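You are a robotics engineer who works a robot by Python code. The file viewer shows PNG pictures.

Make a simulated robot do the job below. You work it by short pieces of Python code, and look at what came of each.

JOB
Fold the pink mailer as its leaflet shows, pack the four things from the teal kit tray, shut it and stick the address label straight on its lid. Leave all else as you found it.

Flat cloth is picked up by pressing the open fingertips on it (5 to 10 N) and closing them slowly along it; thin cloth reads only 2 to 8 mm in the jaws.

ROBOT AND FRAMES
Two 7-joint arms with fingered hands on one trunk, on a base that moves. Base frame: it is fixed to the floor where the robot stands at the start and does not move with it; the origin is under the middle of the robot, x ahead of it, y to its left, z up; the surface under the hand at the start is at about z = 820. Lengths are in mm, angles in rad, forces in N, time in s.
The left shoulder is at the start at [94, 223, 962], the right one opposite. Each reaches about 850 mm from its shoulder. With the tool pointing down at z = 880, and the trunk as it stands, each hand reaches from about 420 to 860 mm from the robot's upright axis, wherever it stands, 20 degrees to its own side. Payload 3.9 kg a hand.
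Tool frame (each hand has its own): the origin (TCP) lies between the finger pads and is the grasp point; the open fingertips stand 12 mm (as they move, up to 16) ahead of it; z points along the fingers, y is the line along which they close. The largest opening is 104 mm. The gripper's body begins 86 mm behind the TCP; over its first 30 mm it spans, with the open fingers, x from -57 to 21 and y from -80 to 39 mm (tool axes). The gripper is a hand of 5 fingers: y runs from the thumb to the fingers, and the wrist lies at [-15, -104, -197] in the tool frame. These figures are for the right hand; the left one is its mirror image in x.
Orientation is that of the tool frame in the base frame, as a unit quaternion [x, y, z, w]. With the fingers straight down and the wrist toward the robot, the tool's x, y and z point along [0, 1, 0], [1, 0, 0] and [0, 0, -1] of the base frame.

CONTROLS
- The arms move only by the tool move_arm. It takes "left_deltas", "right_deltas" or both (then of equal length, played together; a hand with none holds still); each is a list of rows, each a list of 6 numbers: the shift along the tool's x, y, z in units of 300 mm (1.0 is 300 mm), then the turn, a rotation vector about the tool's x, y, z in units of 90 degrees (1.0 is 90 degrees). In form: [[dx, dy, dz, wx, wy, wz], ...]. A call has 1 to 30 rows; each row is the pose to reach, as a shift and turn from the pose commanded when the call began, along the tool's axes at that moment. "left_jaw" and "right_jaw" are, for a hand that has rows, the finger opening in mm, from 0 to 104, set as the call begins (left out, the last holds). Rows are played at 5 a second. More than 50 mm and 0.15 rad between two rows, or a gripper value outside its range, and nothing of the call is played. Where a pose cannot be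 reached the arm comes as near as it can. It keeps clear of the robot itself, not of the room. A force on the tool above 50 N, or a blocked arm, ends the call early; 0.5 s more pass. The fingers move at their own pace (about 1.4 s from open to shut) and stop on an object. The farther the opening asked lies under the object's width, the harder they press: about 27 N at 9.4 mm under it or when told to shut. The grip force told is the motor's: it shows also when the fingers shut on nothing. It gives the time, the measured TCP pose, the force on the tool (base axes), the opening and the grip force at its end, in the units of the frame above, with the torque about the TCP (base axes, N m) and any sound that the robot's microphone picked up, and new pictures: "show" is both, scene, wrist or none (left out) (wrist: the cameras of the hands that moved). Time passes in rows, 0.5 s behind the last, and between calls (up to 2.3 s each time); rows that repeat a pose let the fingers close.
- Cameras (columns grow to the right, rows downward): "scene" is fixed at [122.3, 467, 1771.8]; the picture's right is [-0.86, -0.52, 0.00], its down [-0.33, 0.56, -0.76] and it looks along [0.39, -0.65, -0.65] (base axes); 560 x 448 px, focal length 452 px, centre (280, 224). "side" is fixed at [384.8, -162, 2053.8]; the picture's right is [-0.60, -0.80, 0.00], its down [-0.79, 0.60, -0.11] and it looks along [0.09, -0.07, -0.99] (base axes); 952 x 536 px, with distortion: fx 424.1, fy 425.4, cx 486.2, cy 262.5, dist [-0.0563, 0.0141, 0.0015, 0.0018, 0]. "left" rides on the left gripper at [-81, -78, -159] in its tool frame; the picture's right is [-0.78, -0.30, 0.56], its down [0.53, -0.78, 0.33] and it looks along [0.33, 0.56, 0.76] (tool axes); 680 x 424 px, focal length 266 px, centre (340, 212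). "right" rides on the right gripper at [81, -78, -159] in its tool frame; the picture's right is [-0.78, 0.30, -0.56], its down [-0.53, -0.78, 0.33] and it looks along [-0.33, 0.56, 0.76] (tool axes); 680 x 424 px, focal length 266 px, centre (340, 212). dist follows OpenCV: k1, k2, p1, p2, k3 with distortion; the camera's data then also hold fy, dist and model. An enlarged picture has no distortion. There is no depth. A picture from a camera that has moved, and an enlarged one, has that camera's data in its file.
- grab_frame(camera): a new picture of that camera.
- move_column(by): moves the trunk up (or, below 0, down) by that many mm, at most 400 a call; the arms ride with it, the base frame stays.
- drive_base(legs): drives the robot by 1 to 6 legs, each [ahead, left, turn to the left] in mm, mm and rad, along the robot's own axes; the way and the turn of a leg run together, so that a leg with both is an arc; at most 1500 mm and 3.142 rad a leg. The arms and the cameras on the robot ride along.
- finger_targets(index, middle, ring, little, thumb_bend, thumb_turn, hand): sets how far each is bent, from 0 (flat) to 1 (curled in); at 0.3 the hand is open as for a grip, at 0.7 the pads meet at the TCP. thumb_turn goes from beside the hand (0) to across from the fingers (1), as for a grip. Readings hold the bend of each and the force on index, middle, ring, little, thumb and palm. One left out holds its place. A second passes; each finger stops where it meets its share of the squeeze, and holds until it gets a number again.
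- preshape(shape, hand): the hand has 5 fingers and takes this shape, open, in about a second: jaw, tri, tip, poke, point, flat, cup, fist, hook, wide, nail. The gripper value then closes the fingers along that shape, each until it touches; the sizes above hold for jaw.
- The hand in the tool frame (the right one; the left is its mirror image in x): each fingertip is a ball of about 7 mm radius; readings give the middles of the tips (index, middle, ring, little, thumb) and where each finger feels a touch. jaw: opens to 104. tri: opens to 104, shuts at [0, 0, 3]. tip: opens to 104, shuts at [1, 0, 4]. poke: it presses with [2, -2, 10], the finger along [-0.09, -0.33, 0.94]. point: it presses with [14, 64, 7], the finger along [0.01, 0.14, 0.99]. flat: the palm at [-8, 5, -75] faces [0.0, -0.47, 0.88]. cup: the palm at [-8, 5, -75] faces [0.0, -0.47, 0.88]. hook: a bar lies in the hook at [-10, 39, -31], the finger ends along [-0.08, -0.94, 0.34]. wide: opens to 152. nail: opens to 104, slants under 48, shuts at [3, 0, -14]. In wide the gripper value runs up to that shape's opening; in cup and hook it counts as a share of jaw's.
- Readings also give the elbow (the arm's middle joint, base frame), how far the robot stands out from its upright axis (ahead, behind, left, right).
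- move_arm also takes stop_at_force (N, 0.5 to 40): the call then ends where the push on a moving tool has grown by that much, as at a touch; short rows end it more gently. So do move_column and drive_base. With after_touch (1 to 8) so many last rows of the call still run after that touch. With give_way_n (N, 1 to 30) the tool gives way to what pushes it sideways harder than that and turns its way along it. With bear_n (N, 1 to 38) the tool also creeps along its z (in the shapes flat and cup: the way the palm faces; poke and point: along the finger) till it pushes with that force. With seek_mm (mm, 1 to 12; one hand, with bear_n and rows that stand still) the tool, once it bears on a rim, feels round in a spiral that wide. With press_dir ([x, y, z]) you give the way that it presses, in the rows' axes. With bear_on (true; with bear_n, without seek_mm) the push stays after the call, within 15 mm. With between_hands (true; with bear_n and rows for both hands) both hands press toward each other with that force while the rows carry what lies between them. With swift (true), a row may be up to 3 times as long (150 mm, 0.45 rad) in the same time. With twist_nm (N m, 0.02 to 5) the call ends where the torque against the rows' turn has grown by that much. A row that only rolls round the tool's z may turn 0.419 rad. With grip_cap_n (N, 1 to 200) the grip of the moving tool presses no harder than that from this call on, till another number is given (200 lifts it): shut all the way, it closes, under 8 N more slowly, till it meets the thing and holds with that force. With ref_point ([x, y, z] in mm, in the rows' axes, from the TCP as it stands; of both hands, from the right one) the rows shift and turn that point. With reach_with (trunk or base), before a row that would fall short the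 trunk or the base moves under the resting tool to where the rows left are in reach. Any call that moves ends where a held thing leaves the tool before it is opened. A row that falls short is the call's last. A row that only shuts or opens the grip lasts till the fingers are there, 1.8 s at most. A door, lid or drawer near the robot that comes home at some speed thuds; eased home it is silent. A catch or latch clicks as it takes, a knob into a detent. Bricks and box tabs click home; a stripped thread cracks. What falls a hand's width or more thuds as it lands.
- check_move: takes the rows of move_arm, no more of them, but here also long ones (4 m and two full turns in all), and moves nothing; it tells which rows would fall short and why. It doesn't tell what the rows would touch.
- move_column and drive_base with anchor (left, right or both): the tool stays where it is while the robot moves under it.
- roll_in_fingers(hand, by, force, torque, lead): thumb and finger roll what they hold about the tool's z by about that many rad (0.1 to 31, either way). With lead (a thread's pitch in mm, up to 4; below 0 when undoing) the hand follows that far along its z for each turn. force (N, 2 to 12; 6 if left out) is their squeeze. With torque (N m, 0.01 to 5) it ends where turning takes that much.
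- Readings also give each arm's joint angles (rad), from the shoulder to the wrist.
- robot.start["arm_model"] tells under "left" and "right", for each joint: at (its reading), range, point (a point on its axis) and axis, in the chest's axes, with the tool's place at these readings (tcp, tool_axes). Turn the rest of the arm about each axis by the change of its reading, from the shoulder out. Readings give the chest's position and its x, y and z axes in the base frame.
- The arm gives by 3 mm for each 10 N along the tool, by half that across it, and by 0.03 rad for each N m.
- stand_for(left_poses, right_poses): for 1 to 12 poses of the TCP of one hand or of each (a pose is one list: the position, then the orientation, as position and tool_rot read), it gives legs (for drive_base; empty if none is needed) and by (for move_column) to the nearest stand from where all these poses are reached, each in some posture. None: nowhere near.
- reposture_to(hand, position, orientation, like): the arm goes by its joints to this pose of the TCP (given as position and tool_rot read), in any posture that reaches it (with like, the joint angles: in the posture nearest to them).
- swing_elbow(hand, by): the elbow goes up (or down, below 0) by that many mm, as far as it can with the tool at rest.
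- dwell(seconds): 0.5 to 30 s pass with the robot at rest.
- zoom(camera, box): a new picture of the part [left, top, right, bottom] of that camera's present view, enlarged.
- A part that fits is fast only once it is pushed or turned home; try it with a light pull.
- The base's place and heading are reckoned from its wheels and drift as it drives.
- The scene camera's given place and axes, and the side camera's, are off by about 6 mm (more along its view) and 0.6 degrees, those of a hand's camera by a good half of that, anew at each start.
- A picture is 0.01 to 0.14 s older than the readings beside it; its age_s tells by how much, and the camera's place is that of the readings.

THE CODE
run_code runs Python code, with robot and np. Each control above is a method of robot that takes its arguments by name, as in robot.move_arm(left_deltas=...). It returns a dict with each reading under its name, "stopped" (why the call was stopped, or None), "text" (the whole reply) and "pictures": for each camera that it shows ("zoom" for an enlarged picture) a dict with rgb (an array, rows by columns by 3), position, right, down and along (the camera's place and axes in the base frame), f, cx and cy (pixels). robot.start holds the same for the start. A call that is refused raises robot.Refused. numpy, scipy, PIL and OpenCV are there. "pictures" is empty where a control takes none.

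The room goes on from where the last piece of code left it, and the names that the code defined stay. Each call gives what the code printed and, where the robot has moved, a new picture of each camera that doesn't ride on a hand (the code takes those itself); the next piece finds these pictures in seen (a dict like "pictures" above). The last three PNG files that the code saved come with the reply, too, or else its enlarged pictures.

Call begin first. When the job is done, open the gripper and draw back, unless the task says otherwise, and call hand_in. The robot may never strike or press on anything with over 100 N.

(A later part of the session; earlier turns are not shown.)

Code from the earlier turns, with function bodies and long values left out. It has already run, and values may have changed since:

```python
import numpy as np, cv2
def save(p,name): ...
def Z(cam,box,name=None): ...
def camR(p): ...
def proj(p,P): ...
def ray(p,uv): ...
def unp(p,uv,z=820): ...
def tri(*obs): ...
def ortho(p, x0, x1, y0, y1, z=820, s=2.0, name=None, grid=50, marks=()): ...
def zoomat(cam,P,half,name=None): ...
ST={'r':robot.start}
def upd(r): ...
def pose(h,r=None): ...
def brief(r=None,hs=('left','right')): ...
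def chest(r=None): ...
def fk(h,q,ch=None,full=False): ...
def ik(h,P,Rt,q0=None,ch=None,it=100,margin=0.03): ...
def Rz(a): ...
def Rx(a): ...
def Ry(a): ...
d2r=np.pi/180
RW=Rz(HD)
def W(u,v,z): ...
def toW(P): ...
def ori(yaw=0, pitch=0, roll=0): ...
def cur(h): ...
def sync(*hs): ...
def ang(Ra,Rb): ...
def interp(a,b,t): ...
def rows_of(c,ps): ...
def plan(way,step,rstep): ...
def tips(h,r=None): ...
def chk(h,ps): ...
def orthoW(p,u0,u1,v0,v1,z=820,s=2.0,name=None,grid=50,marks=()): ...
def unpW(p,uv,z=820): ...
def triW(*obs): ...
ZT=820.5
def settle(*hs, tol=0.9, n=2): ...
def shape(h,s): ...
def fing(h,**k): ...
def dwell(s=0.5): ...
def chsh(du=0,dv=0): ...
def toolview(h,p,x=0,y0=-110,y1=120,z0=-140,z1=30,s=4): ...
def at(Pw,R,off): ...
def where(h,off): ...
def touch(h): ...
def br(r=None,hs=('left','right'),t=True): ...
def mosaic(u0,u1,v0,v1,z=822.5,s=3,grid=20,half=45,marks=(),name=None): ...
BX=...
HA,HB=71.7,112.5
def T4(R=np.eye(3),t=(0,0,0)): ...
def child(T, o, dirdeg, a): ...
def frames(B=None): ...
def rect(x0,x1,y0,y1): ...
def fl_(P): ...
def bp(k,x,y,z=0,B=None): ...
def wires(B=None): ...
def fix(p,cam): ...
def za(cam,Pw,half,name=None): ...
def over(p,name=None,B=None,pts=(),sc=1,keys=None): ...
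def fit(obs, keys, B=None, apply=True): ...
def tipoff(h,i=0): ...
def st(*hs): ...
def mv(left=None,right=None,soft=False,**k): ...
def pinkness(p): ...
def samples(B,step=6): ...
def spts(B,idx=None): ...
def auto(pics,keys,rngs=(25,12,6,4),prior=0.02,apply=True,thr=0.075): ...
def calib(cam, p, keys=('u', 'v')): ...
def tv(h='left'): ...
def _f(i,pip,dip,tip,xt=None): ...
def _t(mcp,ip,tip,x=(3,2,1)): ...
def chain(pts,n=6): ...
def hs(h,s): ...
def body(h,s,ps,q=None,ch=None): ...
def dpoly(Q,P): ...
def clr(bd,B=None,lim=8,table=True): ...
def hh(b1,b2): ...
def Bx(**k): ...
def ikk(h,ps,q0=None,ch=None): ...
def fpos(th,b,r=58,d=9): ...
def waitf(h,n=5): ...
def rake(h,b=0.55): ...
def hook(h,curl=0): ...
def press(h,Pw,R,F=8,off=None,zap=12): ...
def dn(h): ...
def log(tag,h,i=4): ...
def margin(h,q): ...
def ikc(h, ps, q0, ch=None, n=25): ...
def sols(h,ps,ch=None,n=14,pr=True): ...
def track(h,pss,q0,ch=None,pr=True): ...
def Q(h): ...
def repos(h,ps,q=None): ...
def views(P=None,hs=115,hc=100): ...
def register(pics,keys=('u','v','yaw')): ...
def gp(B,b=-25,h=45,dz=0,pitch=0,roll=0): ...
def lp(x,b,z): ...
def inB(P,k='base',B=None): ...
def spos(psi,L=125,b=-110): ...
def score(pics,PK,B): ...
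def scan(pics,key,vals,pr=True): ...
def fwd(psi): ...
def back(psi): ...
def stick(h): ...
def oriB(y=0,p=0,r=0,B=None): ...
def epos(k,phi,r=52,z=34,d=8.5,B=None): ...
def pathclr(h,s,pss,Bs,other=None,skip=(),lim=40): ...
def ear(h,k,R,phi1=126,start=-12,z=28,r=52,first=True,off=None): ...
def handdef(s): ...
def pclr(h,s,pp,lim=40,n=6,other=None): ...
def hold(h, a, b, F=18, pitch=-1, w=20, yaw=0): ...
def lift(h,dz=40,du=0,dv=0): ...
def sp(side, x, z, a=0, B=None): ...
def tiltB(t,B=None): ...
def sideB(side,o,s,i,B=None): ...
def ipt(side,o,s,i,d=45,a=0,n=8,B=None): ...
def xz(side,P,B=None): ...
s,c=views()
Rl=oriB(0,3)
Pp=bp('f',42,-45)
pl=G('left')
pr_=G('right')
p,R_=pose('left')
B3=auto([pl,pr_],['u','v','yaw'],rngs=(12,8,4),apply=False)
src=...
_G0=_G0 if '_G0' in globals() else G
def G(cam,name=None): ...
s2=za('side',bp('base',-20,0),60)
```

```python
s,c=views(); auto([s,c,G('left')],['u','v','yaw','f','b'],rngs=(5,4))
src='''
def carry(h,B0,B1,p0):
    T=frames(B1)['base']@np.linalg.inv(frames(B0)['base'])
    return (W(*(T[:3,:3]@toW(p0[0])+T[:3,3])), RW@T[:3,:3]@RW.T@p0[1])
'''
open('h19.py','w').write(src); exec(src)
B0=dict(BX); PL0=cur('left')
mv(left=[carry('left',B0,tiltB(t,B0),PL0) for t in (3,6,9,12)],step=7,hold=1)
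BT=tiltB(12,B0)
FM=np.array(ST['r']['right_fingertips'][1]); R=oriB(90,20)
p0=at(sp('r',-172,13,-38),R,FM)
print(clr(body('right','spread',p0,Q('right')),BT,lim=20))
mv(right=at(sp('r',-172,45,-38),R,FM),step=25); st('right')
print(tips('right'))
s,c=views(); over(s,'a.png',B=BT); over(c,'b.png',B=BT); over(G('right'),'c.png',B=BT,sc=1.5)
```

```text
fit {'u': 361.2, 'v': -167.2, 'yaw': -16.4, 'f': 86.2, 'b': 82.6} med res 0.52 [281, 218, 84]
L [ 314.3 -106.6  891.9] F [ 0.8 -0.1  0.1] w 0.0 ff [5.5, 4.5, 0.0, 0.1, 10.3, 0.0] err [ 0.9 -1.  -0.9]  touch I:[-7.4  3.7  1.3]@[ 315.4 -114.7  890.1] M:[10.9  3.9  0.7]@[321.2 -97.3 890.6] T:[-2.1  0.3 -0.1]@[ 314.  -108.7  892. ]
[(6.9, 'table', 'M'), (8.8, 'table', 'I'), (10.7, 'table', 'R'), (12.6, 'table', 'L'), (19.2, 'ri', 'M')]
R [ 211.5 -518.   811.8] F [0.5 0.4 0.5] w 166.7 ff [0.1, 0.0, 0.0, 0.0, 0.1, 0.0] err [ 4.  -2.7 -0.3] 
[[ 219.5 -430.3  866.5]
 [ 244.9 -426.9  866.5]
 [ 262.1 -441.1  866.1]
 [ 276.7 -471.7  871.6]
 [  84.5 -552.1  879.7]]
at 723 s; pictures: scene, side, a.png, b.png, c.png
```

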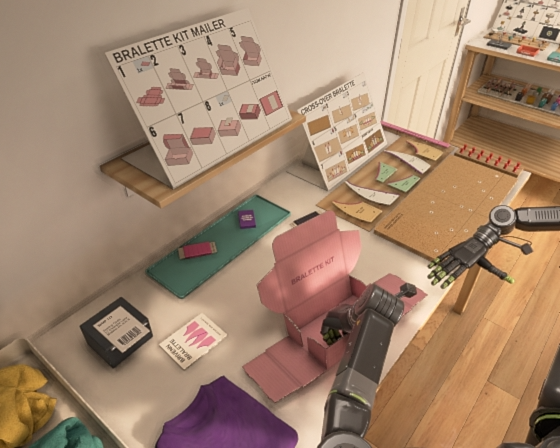

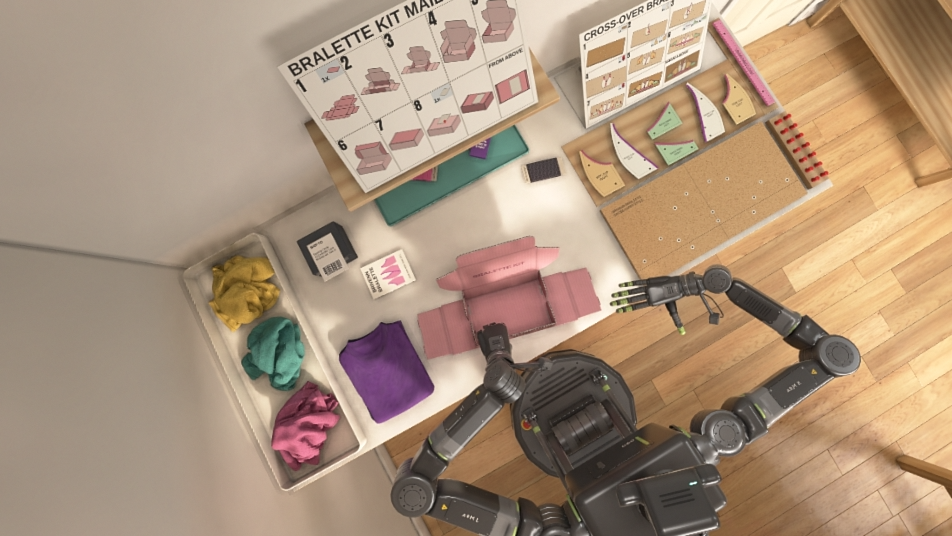

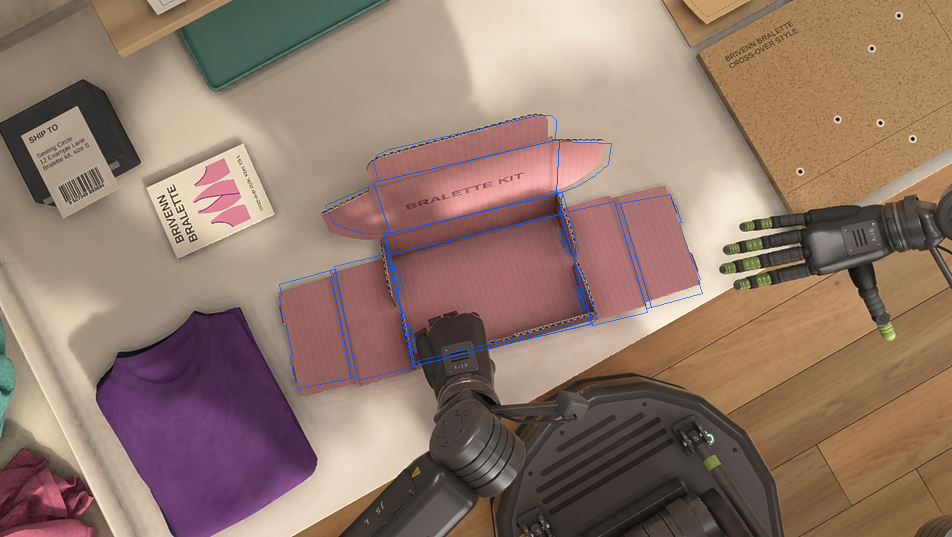

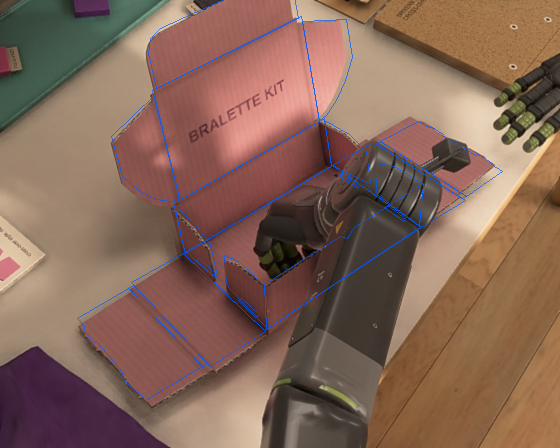

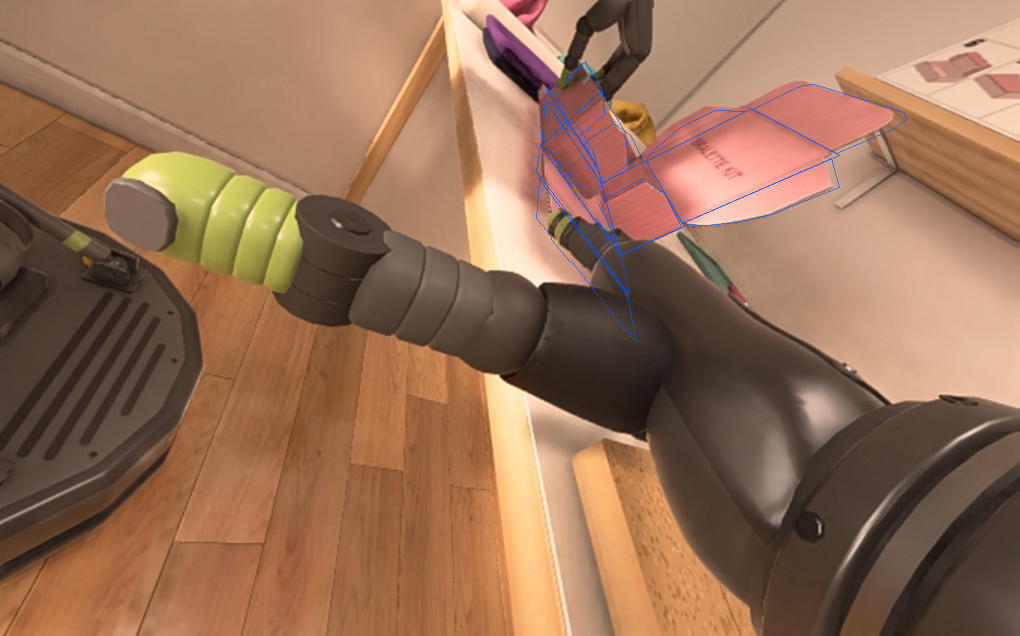

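```python
BX.update(BT); auto([s,c],['u','v','yaw'],rngs=(8,5,4))
B0=dict(BX); B0['tilt']=0; B0['z']=821.5
P0=bp('base',HA,0,0); d=P0-bp('base',HA,0,0,B0); B0['u']+=d[0]; B0['v']+=d[1]
R=oriB(90,20)
mv(right=at(sp('r',-166,12,-48,B0),R,FM),step=12,quiet=True); st('right'); print(tips('right'))
mv(right=at(sp('r',-122,11,-48,B0),R,FM),step=7,hold=1); log('in','right',1)
s,c=views(); over(za('side',bp('ri',30,0),50),'a.png'); over(za('scene',bp('ri',30,0),50),'b.png'); over(G('right'),'c.png',sc=1.5)
```

```text
fit {'u': 362.9, 'v': -166.4, 'yaw': -13.9} med res 0.87 [304, 170]
[[ 221.9 -428.9  833.7]
 [ 247.2 -424.5  833.7]
 [ 264.9 -437.9  833.3]
 [ 280.7 -468.   838.8]
 [  91.9 -556.   847. ]]
R [ 222.2 -469.9  777. ] F [-0.3 -0.  -0.3] w 167.3 ff [0.0, 0.1, 0.0, 0.0, 0.0, 0.0] err [-2.8 -0.4 -1.1] 
in [ 256.2 -382.9  831.6] F [-0.3 -0.  -0.3] [0.0, 0.1, 0.0, 0.0, 0.0, 0.0] | other [ 0.1  0.3 -0.2] []
at 727 s; pictures: scene, side, a.png, b.png, c.png
```

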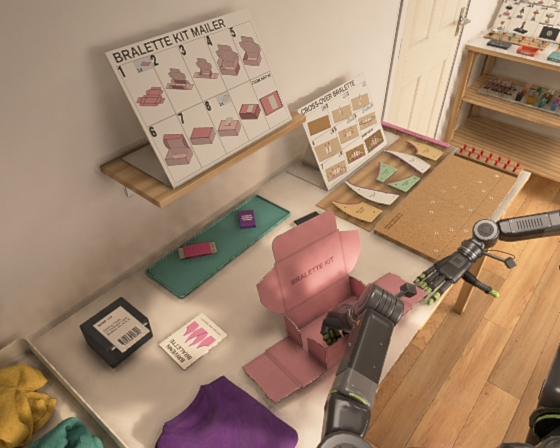

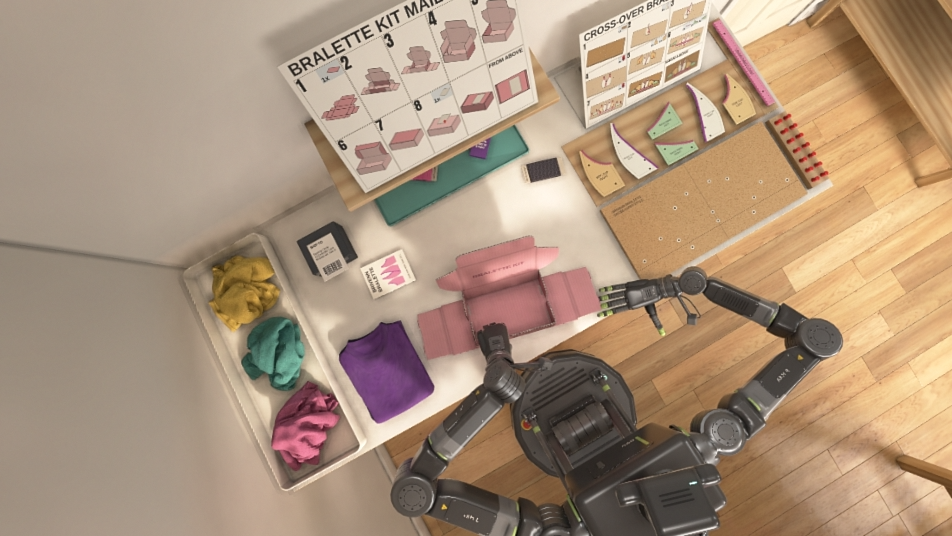

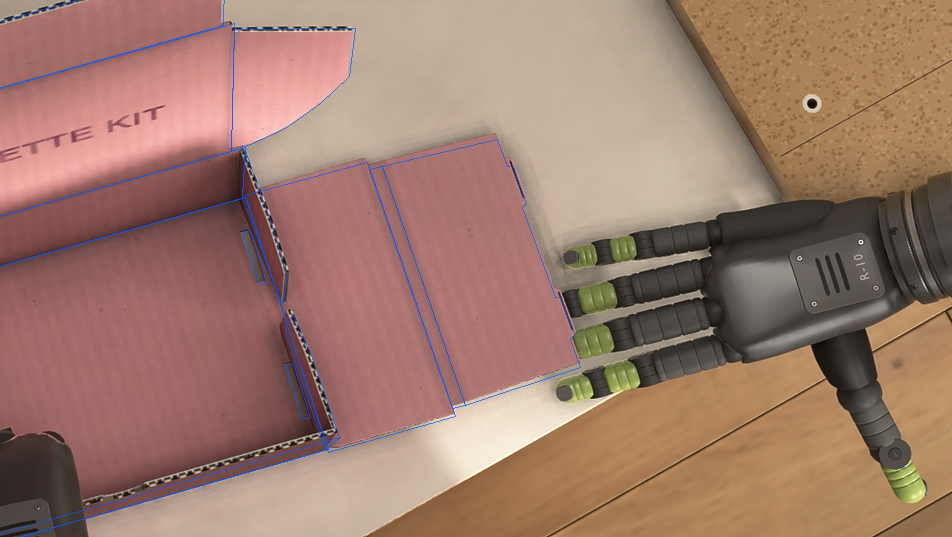

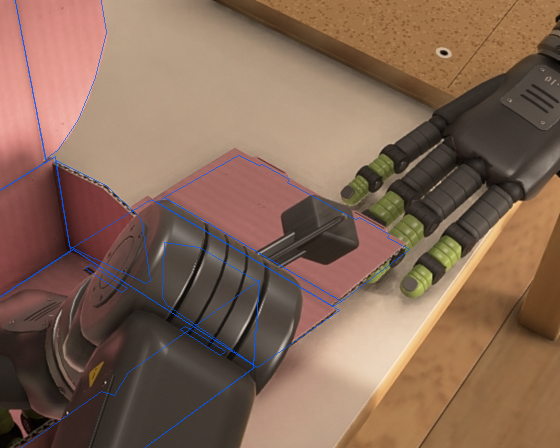

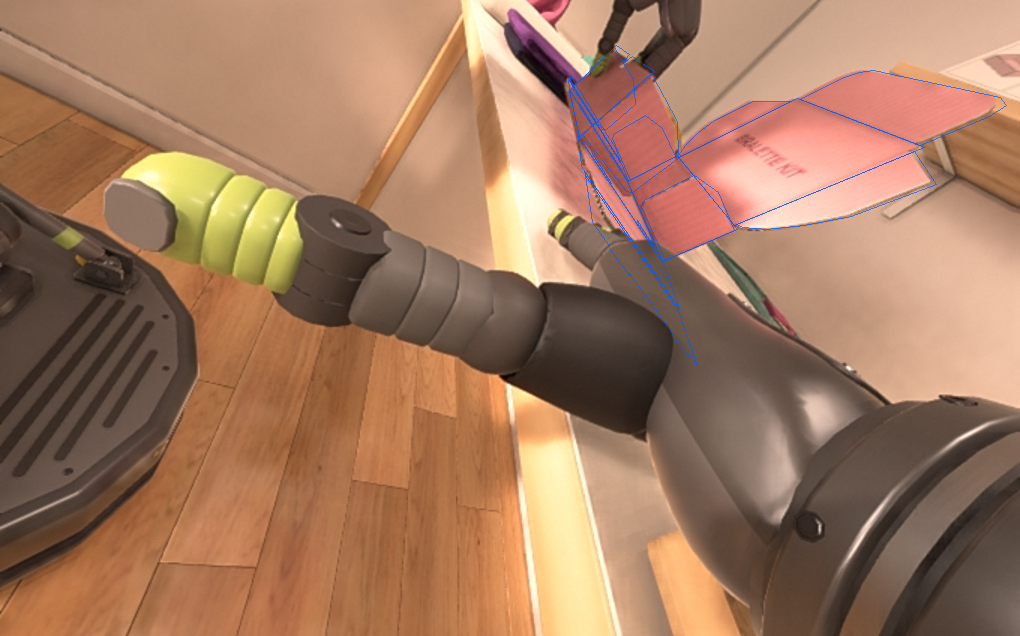

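```python
mv(right=at(sp('r',-120,13,-28,B0),R,FM),step=7,quiet=True)
mv(left=[carry('left',Bx(**{k:v for k,v in B0.items()}),tiltB(t,B0),PL0) for t in (9,6,3,0)],step=7,hold=1)
BX.update(B0)
src='''
def pin2hold(h,F=20,w=24,da=6):
    p0=cur(h); R=oriB(0,-1); ad=RW@Rz(BX['yaw']*d2r)@np.array([1,0,0.])
    mv(quiet=True,hold=3,grip_cap_n=200,**{h:(None,None),h[0]+'j':w})
    P=toW(p0[0]+ad*da); P[2]=ZT+2+12+9
    mv(quiet=True,step=10,**{h:(W(*P),R)})
    P[2]-=16
    mv(quiet=True,step=2,stop_at_force=4,**{h:(W(*P),R)})
    mv(hold=8,bear_n=F,bear_on=True,press_dir=dn(h),**{h:(None,None)})
'''
open('h20.py','w').write(src); exec(src)
pin2hold('left')
BX['ro']=9
s,c=views(); auto([s,c],['u','v','yaw','b','f','ro'],rngs=(8,5,4)); over(s,'a.png'); over(c,'b.png'); log('','right',1)
```

```text
L [ 302.1 -103.1  865.6] F [ 0.6 -0.6  0.3] w 0.0 ff [6.4, 3.8, 0.1, 0.1, 10.0, 0.0] err [ 0.  -0.9  2.4]  touch I:[-7.3  4.3  2.1]@[ 304.1 -111.4  863.8] M:[11.5  2.9  0.5]@[308.3 -93.  865.2] T:[-2.   2.2  0.3]@[ 303.6 -105.7  865.4]
L [ 308.  -104.3  836.2] F [0.1 0.3 2.5] w 23.1 ff [1.5, 1.0, 0.1, 0.0, 0.0, 0.0]   touch I:[-10.2  18.9  12.1]@[ 323.7 -118.8  823.9] M:[ 6.6 16.9 12.4]@[ 325.7 -102.   823.5]
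  STOP: stopped in row 7 (left hand): the force on the tool changed by as much as was asked; the commanded pose now li
L [ 309.7 -105.2  835.6] F [-0.6  1.8 17.5] w 24.0 ff [11.6, 8.9, 0.0, 0.1, 0.0, 0.0]   touch I:[-9.9 17.6 12.4]@[ 324.5 -119.1  823.4] M:[ 9.4 17.3 11.2]@[ 328.8 -100.3  824.5]
fit {'u': 365.6, 'v': -159.9, 'yaw': -9.5, 'b': 83.5, 'f': 90.7, 'ro': 9.1} med res 0.58 [264, 209]
 [ 276.1 -385.2  833.2] F [ 0.3 -0.2 -0.6] [0.0, 0.5, 0.0, 0.0, 0.1, 0.0] | other [-0.6  1.8 17.5] [('M', [-10.8, 99.2, -37.8])]
at 737 s; pictures: scene, side, a.png, b.png
```

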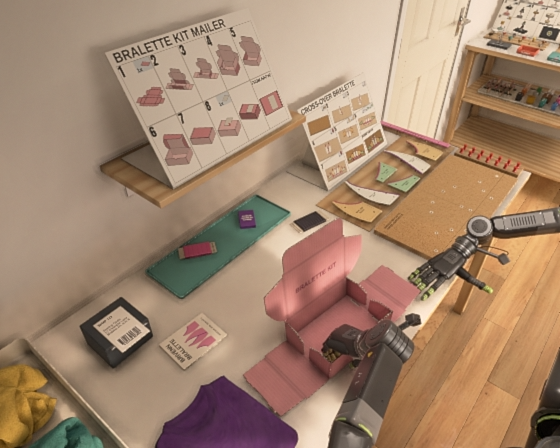

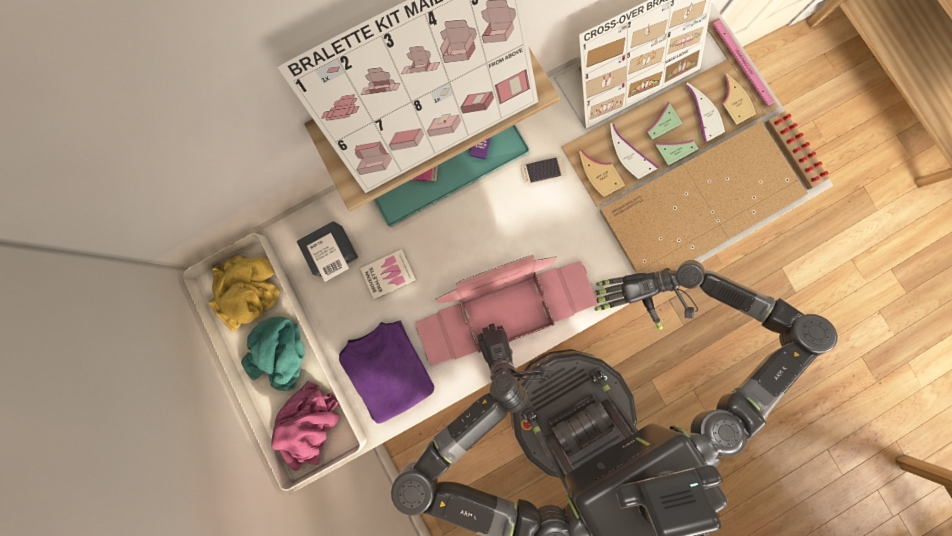

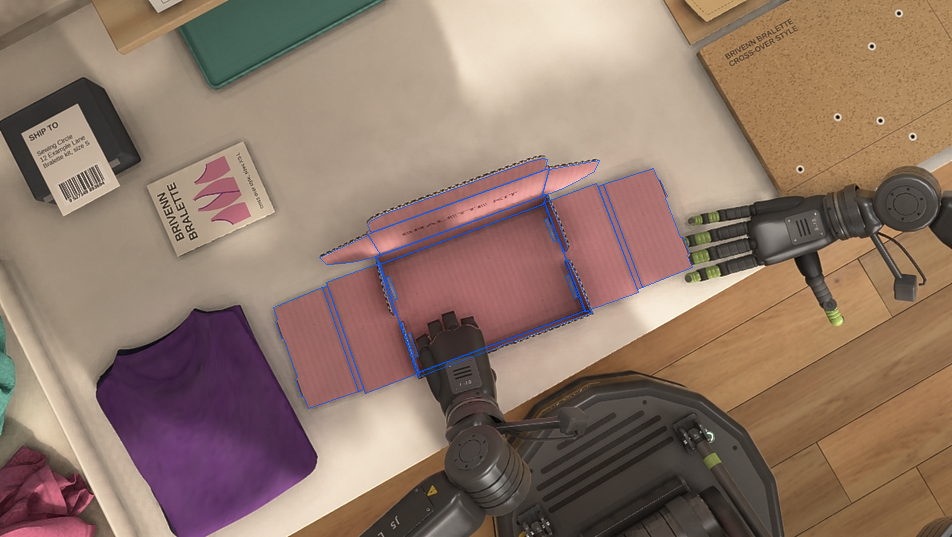

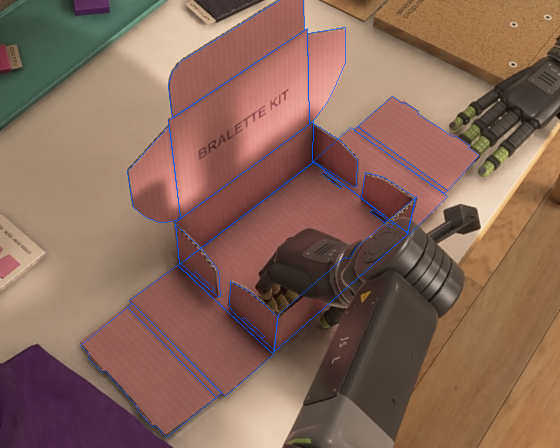

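```python
R=oriB(87,20)
SW=[(12,2,2,-42),(22,5,4,-36),(35,8,6,-30),(50,10,8,-28),(65,11,9,-28),(80,12,10,-28),(89,14,11,-28),(90,24,19,-28),(90,34,28,-28),(90,44,38,-28),(89,52,46,-28)]
oth=body('left','jaw24',pose('left'),Q('left'))
pss=[];Bs=[]
for o,s_,i_,a in SW:
    P,B=ipt('r',o,s_,i_,d=42,a=a); pss.append(at(P,R,FM)); Bs.append(B)
print(pathclr('right','spread',pss,Bs,other=oth,skip=[('ri',k) for k in 'IMRL']))
print([clr(oth,B,lim=30,table=False) for B in Bs[-1:]])
r=robot.check_move(right_deltas=rows_of(cur('right'),pss)); print(r['text'][:200].split('\n')[0])
mv(right=pss[:4],step=10,hold=1,quiet=True); log(50,'right',1)
a1=za('scene',bp('base',0,-110,50),70); over(a1,'a.png',B=Bs[3])
mv(right=pss[4:7],step=10,hold=1,quiet=True); log(89,'right',1)
a1=za('scene',bp('base',0,-110,50),70); over(a1,'b.png',B=Bs[6]); over(za('side',bp('base',0,-110,50),50),'c.png',B=Bs[6])
print(toW(ST['r']['right_elbow']))
```

```text
((2.6, 'rs', 'L'), (82.9, 'M', 'palm'))
[[(1.4, 'base', 'M'), (1.5, 'f', 'T'), (3.4, 'base', 'I'), (5.3, 'base', 'R'), (6.5, 'base', 'T'), (13.2, 'base', 'L'), (15.8, 'fl', 'L'), (17.1, 'f', 'I'), (18.5, 'f', 'M'), (19.6, 'f', 'R'), (20.6, 'f', 'L'), (26.6, 'lo', 'L'), (27.8, 'f', 'palm'), (29.3, 'fl', 'palm')]]
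every row is in reach
50 [ 303.6 -338.7  914.2] F [ 0.1 -1.1  0.1] [0.0, 1.0, 0.1, 0.0, 0.1, 0.1] | other [-1.2  2.  19.7] [('M', [-6.0, 113.0, -17.2])]
89 [ 322.9 -256.4  937.6] F [-0.1 -1.9  0.2] [0.0, 1.6, 0.1, 0.1, 0.0, 0.1] | other [-0.2  0.2 19.5] [('M', [-6.9, 112.7, -16.1])]
[  52.8 -723.7 1047.6]
at 744 s; pictures: scene, side, a.png, b.png, c.png
```

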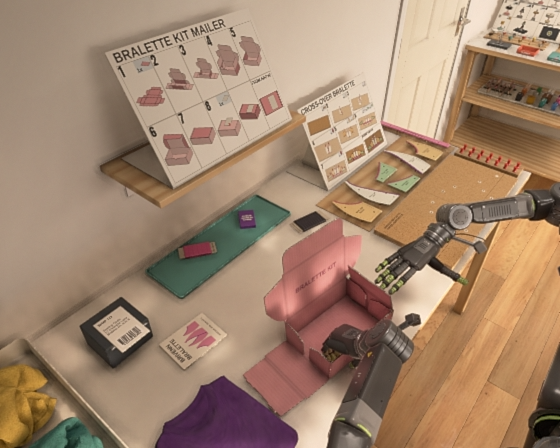

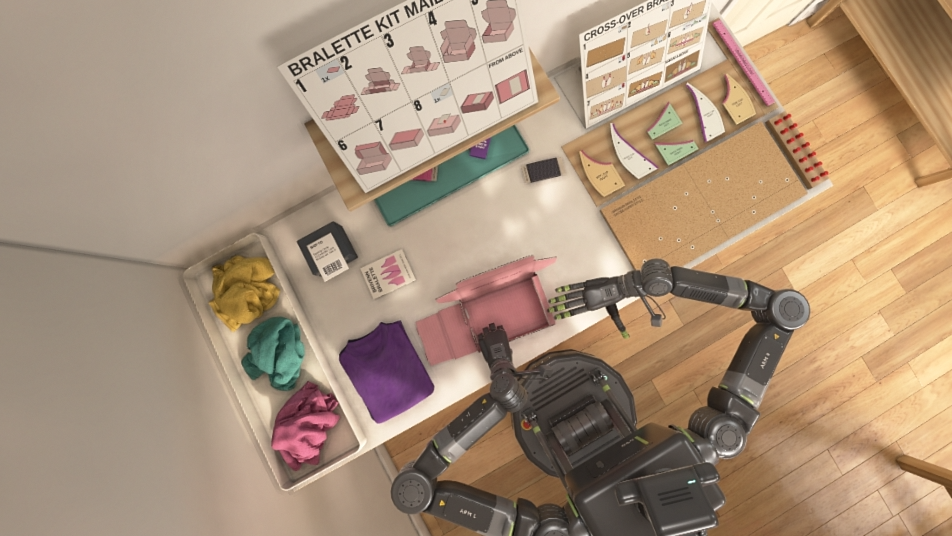

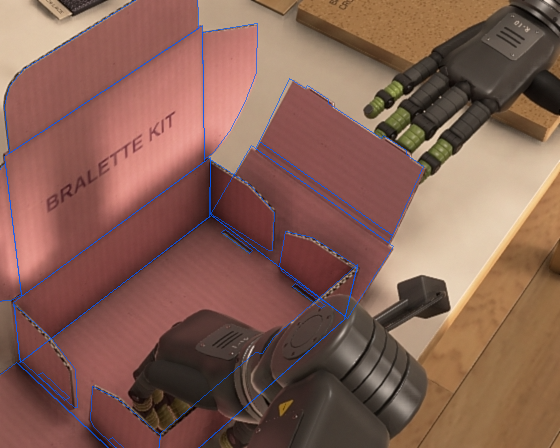

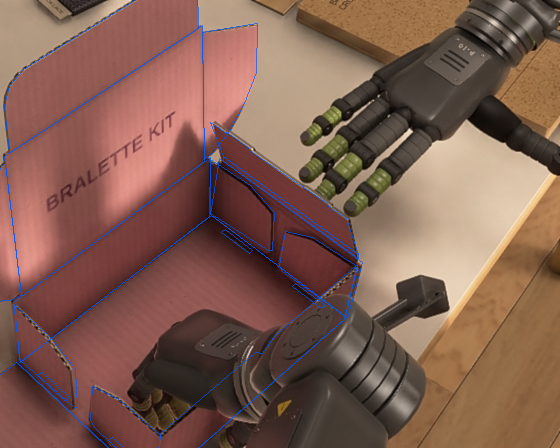

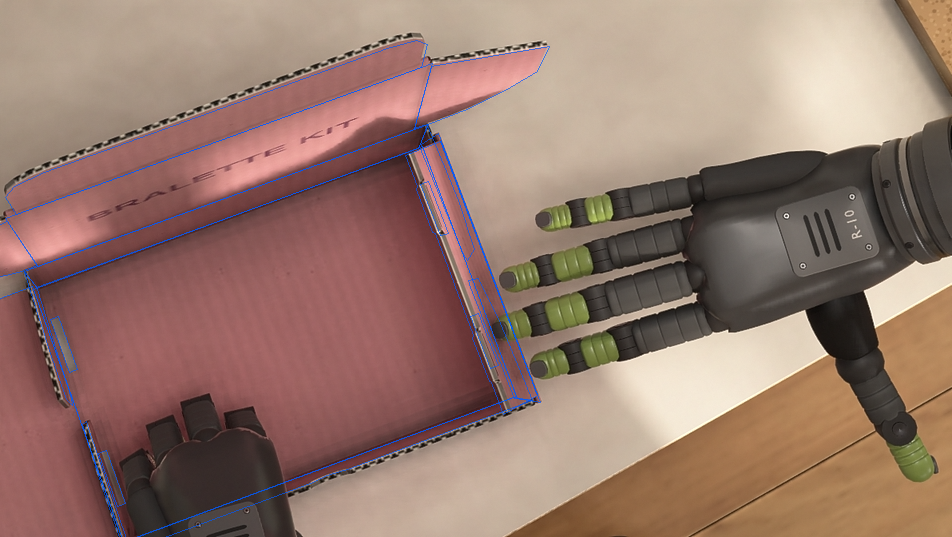

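```python
pss=[];Bs=[]
for (o,s_,i_,a),p in zip(SW[7:],(18,15,12,10)):
    P,B=ipt('r',o,s_,i_,d=45,a=a); pss.append(at(P,oriB(87,p),FM)); Bs.append(B)
print(pathclr('right','spread',pss,Bs,other=oth,skip=[('ri',k) for k in 'IMRL']))
mv(right=pss[:2],step=8,hold=1,quiet=True); log(62,'right',1)
a1=za('scene',bp('base',0,-110,50),60); over(a1,'a.png',B=Bs[1])
mv(right=pss[2:],step=8,hold=1,quiet=True); log(98,'right',1)
a1=za('scene',bp('base',0,-110,50),60); over(a1,'b.png',B=Bs[3]); over(G('left'),'c.png',B=Bs[3],sc=1.5)
```

```text
((9.8, 'rs', 'L'), (80.0, 'M', 'palm'))
62 [ 325.8 -228.9  924.1] F [-1.3 -1.8  1. ] [0.0, 2.3, 0.0, 0.0, 0.0, 0.0] | other [ 0.2  0.9 20.1] [('M', [-10.3, 108.3, -13.8])]
98 [ 327.6 -216.1  901.5] F [-0.2 -0.7  2.7] [0.4, 1.1, 0.6, 0.0, 0.1, 0.0] | other [ 0.1  0.  19.2] [('I', [11.5, 93.7, -17.1]), ('M', [-11.5, 106.9, -15.3]), ('R', [-31.8, 95.4, -17.0])]
at 747 s; pictures: scene, side, a.png, b.png, c.png
```

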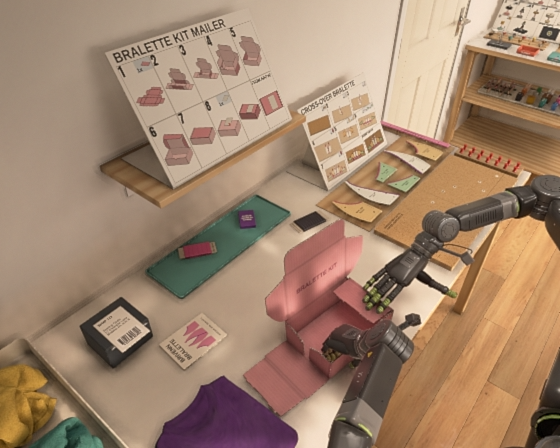

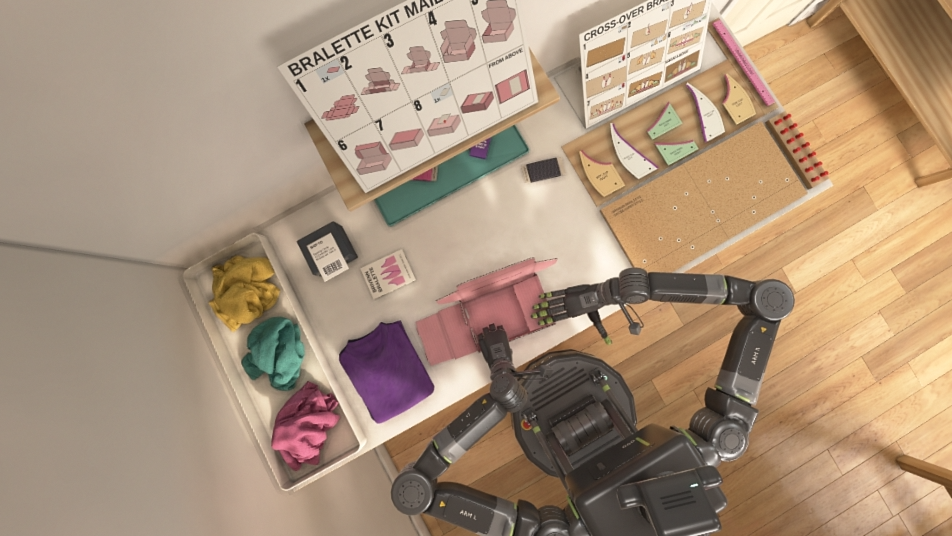

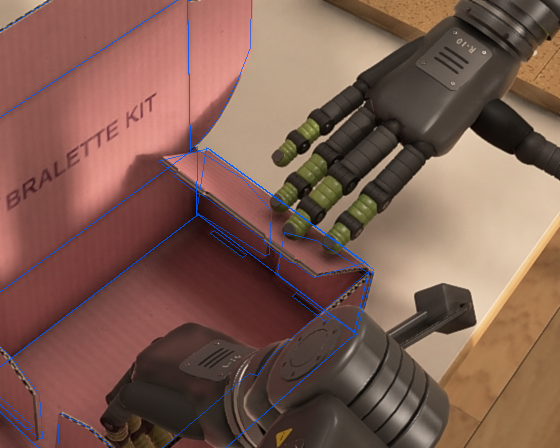

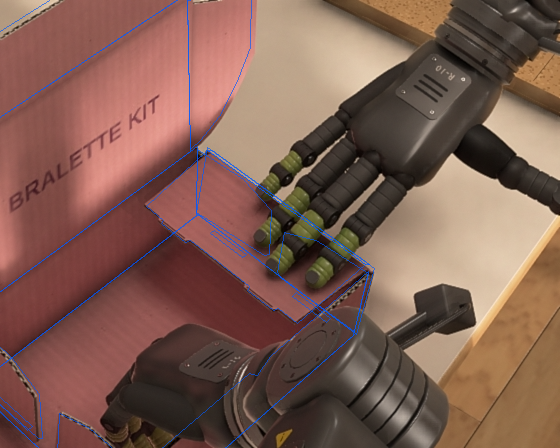

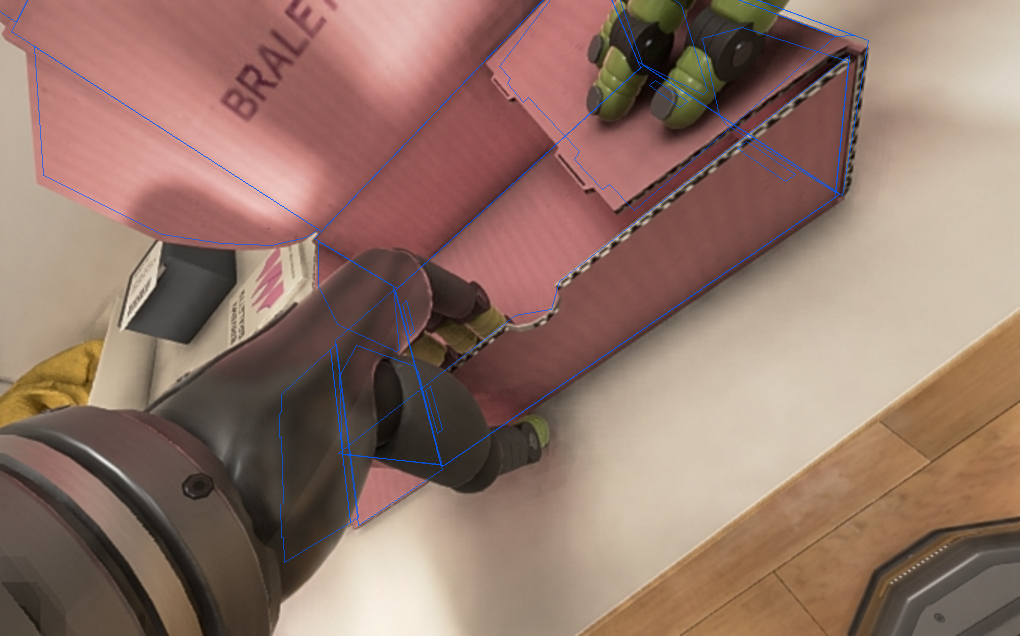

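```python
back=[at(ipt('r',o,s_,i_,d=44,a=-28)[0],oriB(87,p),FM) for o,s_,i_,p in ((90,35,30,14),(85,22,18,18),(65,18,12,20),(45,15,10,20))]
mv(right=back,step=14,quiet=True); log('back','right',1)
mv(right=(cur('right')[0]+W(-10,-55,45),None),quiet=True)
shape('right','jaw'); mv(right=(None,None),rj=62,hold=4,quiet=True); waitf('right')
print(ST['r']['right_fingertips'])
s,c=views(); pl=G('left'); pr_=G('right')
BX.update(ro=55,rs=22,ri=14)
auto([s,c,pl,pr_],['ro','rs'],rngs=(20,10,5))
over(za('scene',bp('base',0,-110,50),60),'a.png'); over(pl,'b.png',sc=1.5); over(pr_,'c.png',sc=1.5)
```

```text
back [ 306.1 -341.3  913. ] F [ 0.2 -0.6 -0.1] [0.0, 0.1, 0.1, 0.0, 0.0, 0.0] | other [ 1.8  0.8 19.3] []
[[6.0, 37.4, 3.6], [-11.4, 37.3, 3.5], [-27.6, 38.8, 0.3], [-42.5, 41.6, -13.3], [0.3, -38.8, 2.5]]
fit {'ro': 63.3, 'rs': 37.7} med res 1.19 [278, 182, 88, 184]
at 755 s; pictures: scene, side, a.png, b.png, c.png
```

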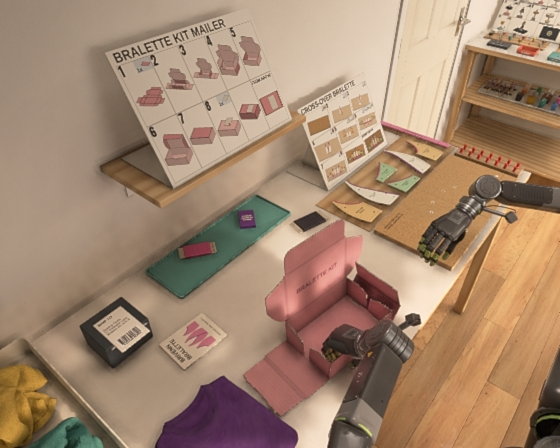

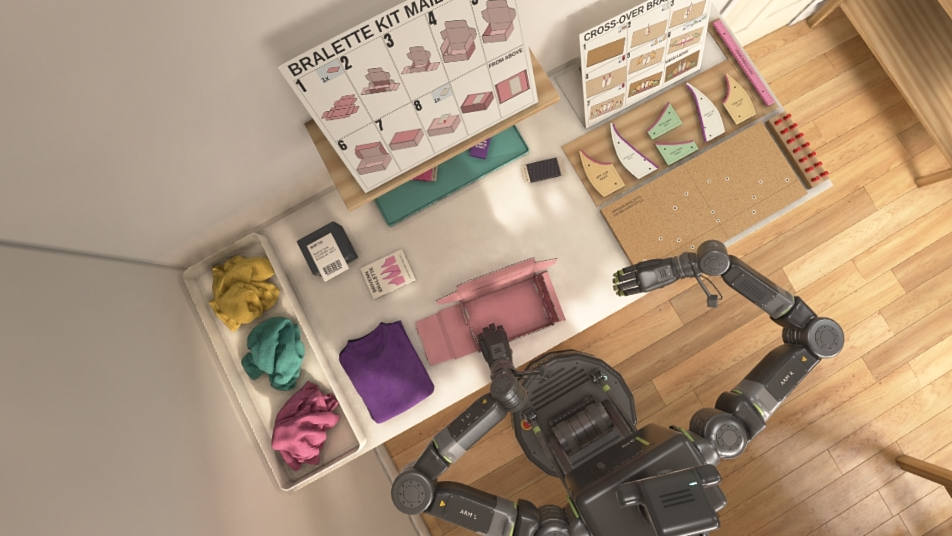

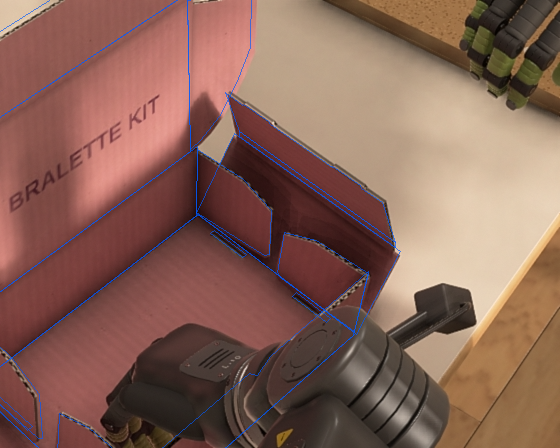

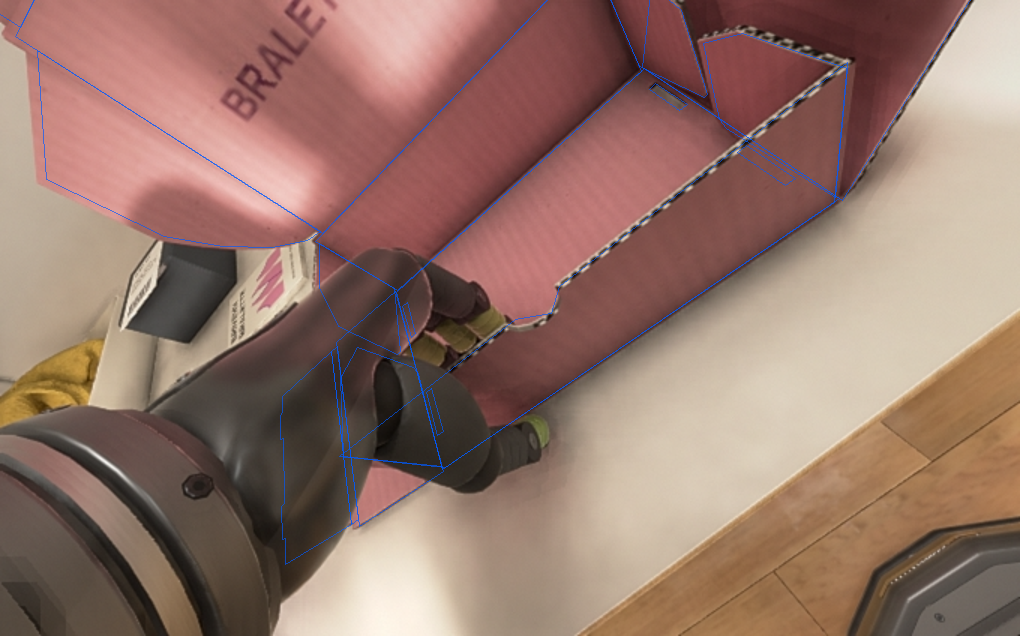

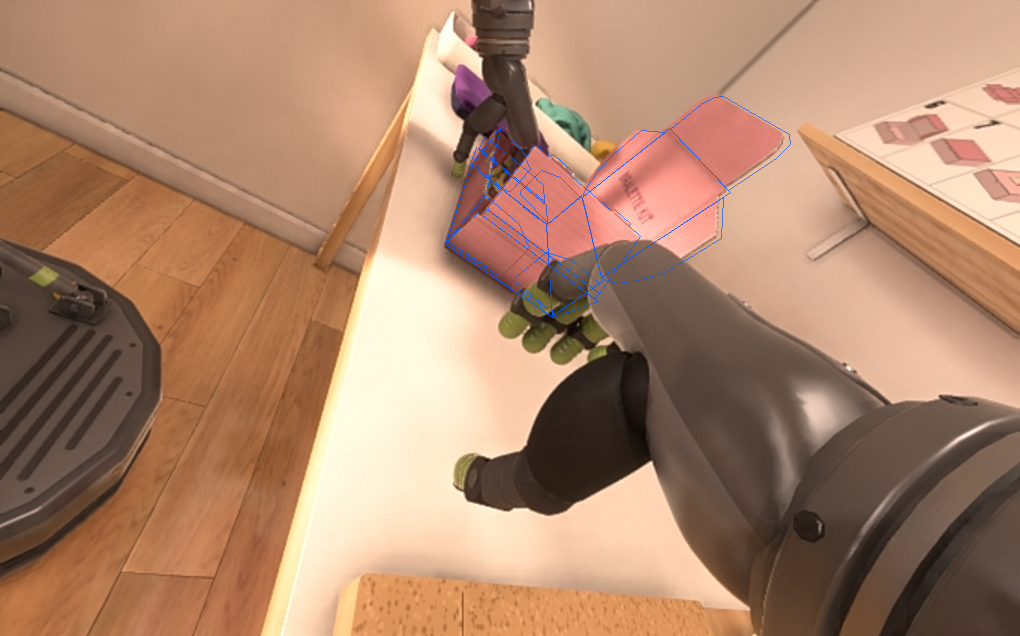

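```python
src='''
def rollposes(side,a0=-12,yaw=90,zt=42):
    g=1 if side=='l' else -1; out=[]
    for o,s_,i_,d,fix_ in ((50,28,22,45,(35,58)),(68,32,24,45,(35,58)),(82,36,27,45,(35,58)),(90,42,35,45,(35,58)),(90,50,44,45,None),(90,58,52,45,None),(90,66,60,44,None),(90,73,67,43,None),(90,79,74,42,None),(90,84,81,41,None),(90,88,86,40,None),(90,90,90,40,None)):
        P,B=ipt(side,o,s_,i_,d=d,a=0,n=7.5); F=xz(side,P)[:2]
        if fix_: p,w=fix_; T=F-(w+14.5)*np.array([np.cos(p*d2r),np.sin(p*d2r)])
        else:
            T=np.array([-9.5,min(zt,F[1]+2)]); p=np.degrees(np.arctan2(F[1]-T[1],F[0]-T[0])); w=np.linalg.norm(F-T)-14.5
        M=(F+T)/2; R=oriB(-g*yaw,p)
        out.append((at(sp(side,M[0],M[1],a0),R,(0,-0.5,3)),w,B,(F,T,p)))
    return out
'''
open('h21.py','w').write(src); exec(src)
RP=rollposes('r')
for ps,w,B,inf in RP:
    bd=body('right','jaw%d'%max(w,0),ps)
    print(round(B['ro']),round(B['rs']+B['ri']),'w %.0f'%w,inf[0],inf[1],'p %.0f'%inf[2],clr(bd,B,lim=6),hh(bd,oth))
r=robot.check_move(right_deltas=rows_of(cur('right'),[x[0] for x in RP])); print(r['text'][:200].split('\n')[0])
t=track('right',[x[0] for x in RP[::2]],Q('right'))
```

```text
50 50 w 58 [-46.  106.1] [-105.4   64.5] p 35 [(-1.8, 'ri', 'M'), (-0.4, 'ri', 'I'), (1.0, 'ri', 'R')] (159.7, 'I', 'cam')
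68 56 w 58 [ -6.1 113.3] [-65.4  71.7] p 35 [(-2.2, 'ri', 'M'), (-0.3, 'ri', 'I'), (1.5, 'ri', 'R')] (133.3, 'I', 'cam')
82 63 w 58 [ 26.1 107.5] [-33.3  65.9] p 35 [(-2.3, 'ri', 'M'), (-0.3, 'ri', 'I'), (1.7, 'ri', 'R')] (103.3, 'I', 'palm')
90 77 w 58 [46.8 92.6] [-12.5  51. ] p 35 [(-2.1, 'ri', 'M'), (-0.3, 'ri', 'I'), (1.6, 'ri', 'R'), (3.2, 'ro', 'T')] (82.2, 'I', 'palm')
90 94 w 56 [50.8 78.8] [-9.5 42. ] p 31 [(-1.9, 'ri', 'M'), (-0.3, 'ri', 'I'), (0.0, 'ro', 'T'), (1.4, 'ri', 'R'), (3.0, 'fr', 'T')] (77.1, 'I', 'palm')
90 110 w 50 [50.8 65.4] [-9.5 42. ] p 21 [(-1.7, 'ri', 'M'), (-0.3, 'ro', 'T'), (-0.2, 'ri', 'I'), (1.3, 'ri', 'R'), (2.7, 'fr', 'T')] (74.3, 'I', 'palm')
90 126 w 42 [46.4 53.1] [-9.5 42. ] p 11 [(-1.9, 'ri', 'M'), (-0.8, 'ro', 'T'), (-0.5, 'ri', 'I'), (0.8, 'ri', 'R'), (2.3, 'fr', 'T')] (73.4, 'I', 'palm')
90 140 w 35 [40.1 43.9] [-9.5 42. ] p 2 [(-1.8, 'ri', 'M'), (-0.9, 'ro', 'T'), (-0.6, 'ri', 'I'), (0.6, 'ri', 'R'), (2.1, 'fr', 'T'), (5.5, 'ri', 'L')] (75.7, 'I', 'palm')
90 153 w 28 [32.6 37.3] [-9.5 39.3] p -3 [(-2.2, 'ri', 'M'), (-1.5, 'ro', 'T'), (-1.2, 'ri', 'I'), (-0.2, 'ri', 'R'), (1.5, 'fr', 'T'), (3.8, 'ri', 'L')] (80.0, 'I', 'palm')
90 165 w 20 [24.8 33.1] [-9.5 35.1] p -3 [(-2.3, 'ri', 'M'), (-2.0, 'ro', 'T'), (-1.7, 'ri', 'I'), (-1.0, 'ri', 'R'), (1.1, 'fr', 'T'), (1.5, 'ri', 'L')] (84.5, 'I', 'palm')
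90 174 w 14 [18.6 31.2] [-9.5 33.2] p -4 [(-2.2, 'ri', 'M'), (-2.1, 'ro', 'T'), (-1.9, 'ri', 'I'), (-1.5, 'ri', 'R'), (-0.1, 'ri', 'L'), (0.9, 'fr', 'T')] (86.4, 'I', 'palm')
90 180 w 10 [14.5 30. ] [-9.5 32. ] p -5 [(-2.2, 'ro', 'T'), (-2.1, 'ri', 'M'), (-2.0, 'ri', 'I'), (-1.8, 'ri', 'R'), (-1.1, 'ri', 'L'), (0.8, 'fr', 'T'), (2.1, 'fr', 'I'), (2.3, 'fr', 'M'), (4.2, 'br', 'R'), (4.7, 'br', 'L'), (4.8, 'ri', 'T'), (4.9, 'ro', 'M'), (5.0, 'ro', 'I'), (5.2, 'ro', 'R'), (5.9, 'ro', 'L')] (87.2, 'I', 'palm')
every row is in reach
    1.25  1.04 -1.05  1.78  2.37 -0.86 -1.09 m 0.49 elbow [  55.2 -712.   975. ]
    1.18  0.82 -0.92  1.78  2.06 -0.85 -0.83 m 0.74 elbow [  96.6 -666.6  936. ]
    1.14  0.72 -0.91  1.76  1.89 -0.88 -0.75 m 0.76 elbow [ 109.9 -643.2  918. ]
    1.39  0.65 -1.12  1.72  1.69 -1.08 -0.47 m 0.79 elbow [ 149.3 -623.1  968.5]
    1.52  0.57 -1.23  1.67  1.62 -1.24 -0.37 m 0.76 elbow [ 172.1 -598.7  997.3]
    1.53  0.58 -1.25  1.67  1.62 -1.25 -0.37 m 0.75 elbow [ 170.8 -601.3  998. ]
at 755 s; pictures: scene, side
```

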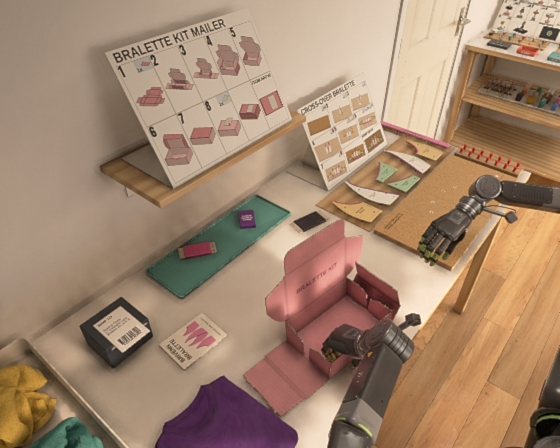

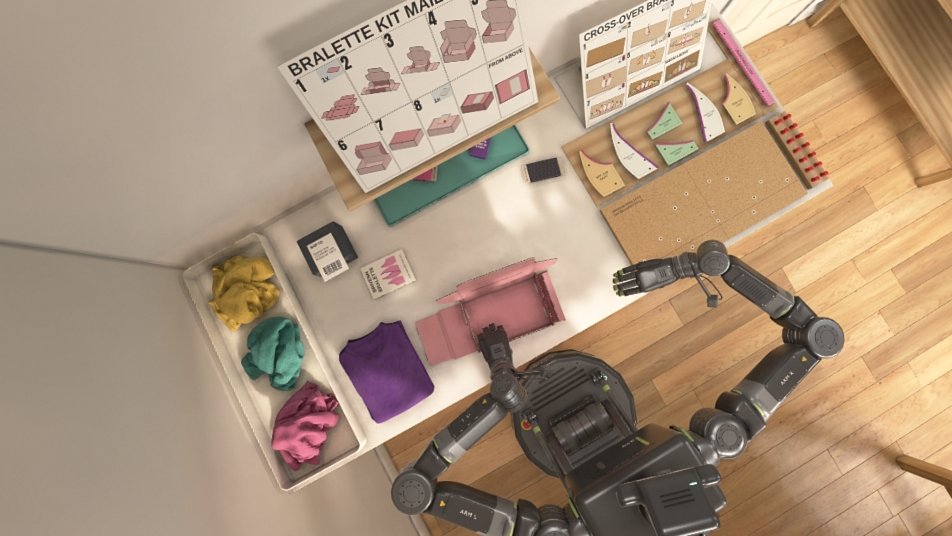

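```python
ps0=RP[0][0]
mv(right=[(ps0[0]+W(-5,-30,15),ps0[1])],rj=58,step=25,quiet=True,grip_cap_n=200); st('right')
mv(right=[x[0] for x in RP[:5]],step=9,hold=1,quiet=True); br(hs=['right']); print(xz('r',tips('right')))
a1=za('scene',bp('base',0,-110,50),60); over(a1,'a.png',B=RP[4][2]); over(G('right'),'c.png',B=RP[4][2],sc=1.5)
print(toW(ST['r']['right_elbow']))
```

```text
R [ 339.7 -249.9  884.4] F [-0.5  0.3  1.4] w 58.9 ff [0.0, 1.7, 0.1, 0.1, 0.1, 0.0] err [ 1.4 -0.2 -0.3]  touch M:[-10.7  37.2  12.2]@[ 356.6 -214.   893.3]
[[ 53.   78.  -17.1]
 [ 53.   78.8  -0.3]
 [ 51.6  82.7  15.8]
 [ 46.3  93.9  32.7]
 [-10.3  41.8 -10.8]]
[ 123.8 -666.8 1015. ]
at 762 s; pictures: scene, side, a.png, c.png
```

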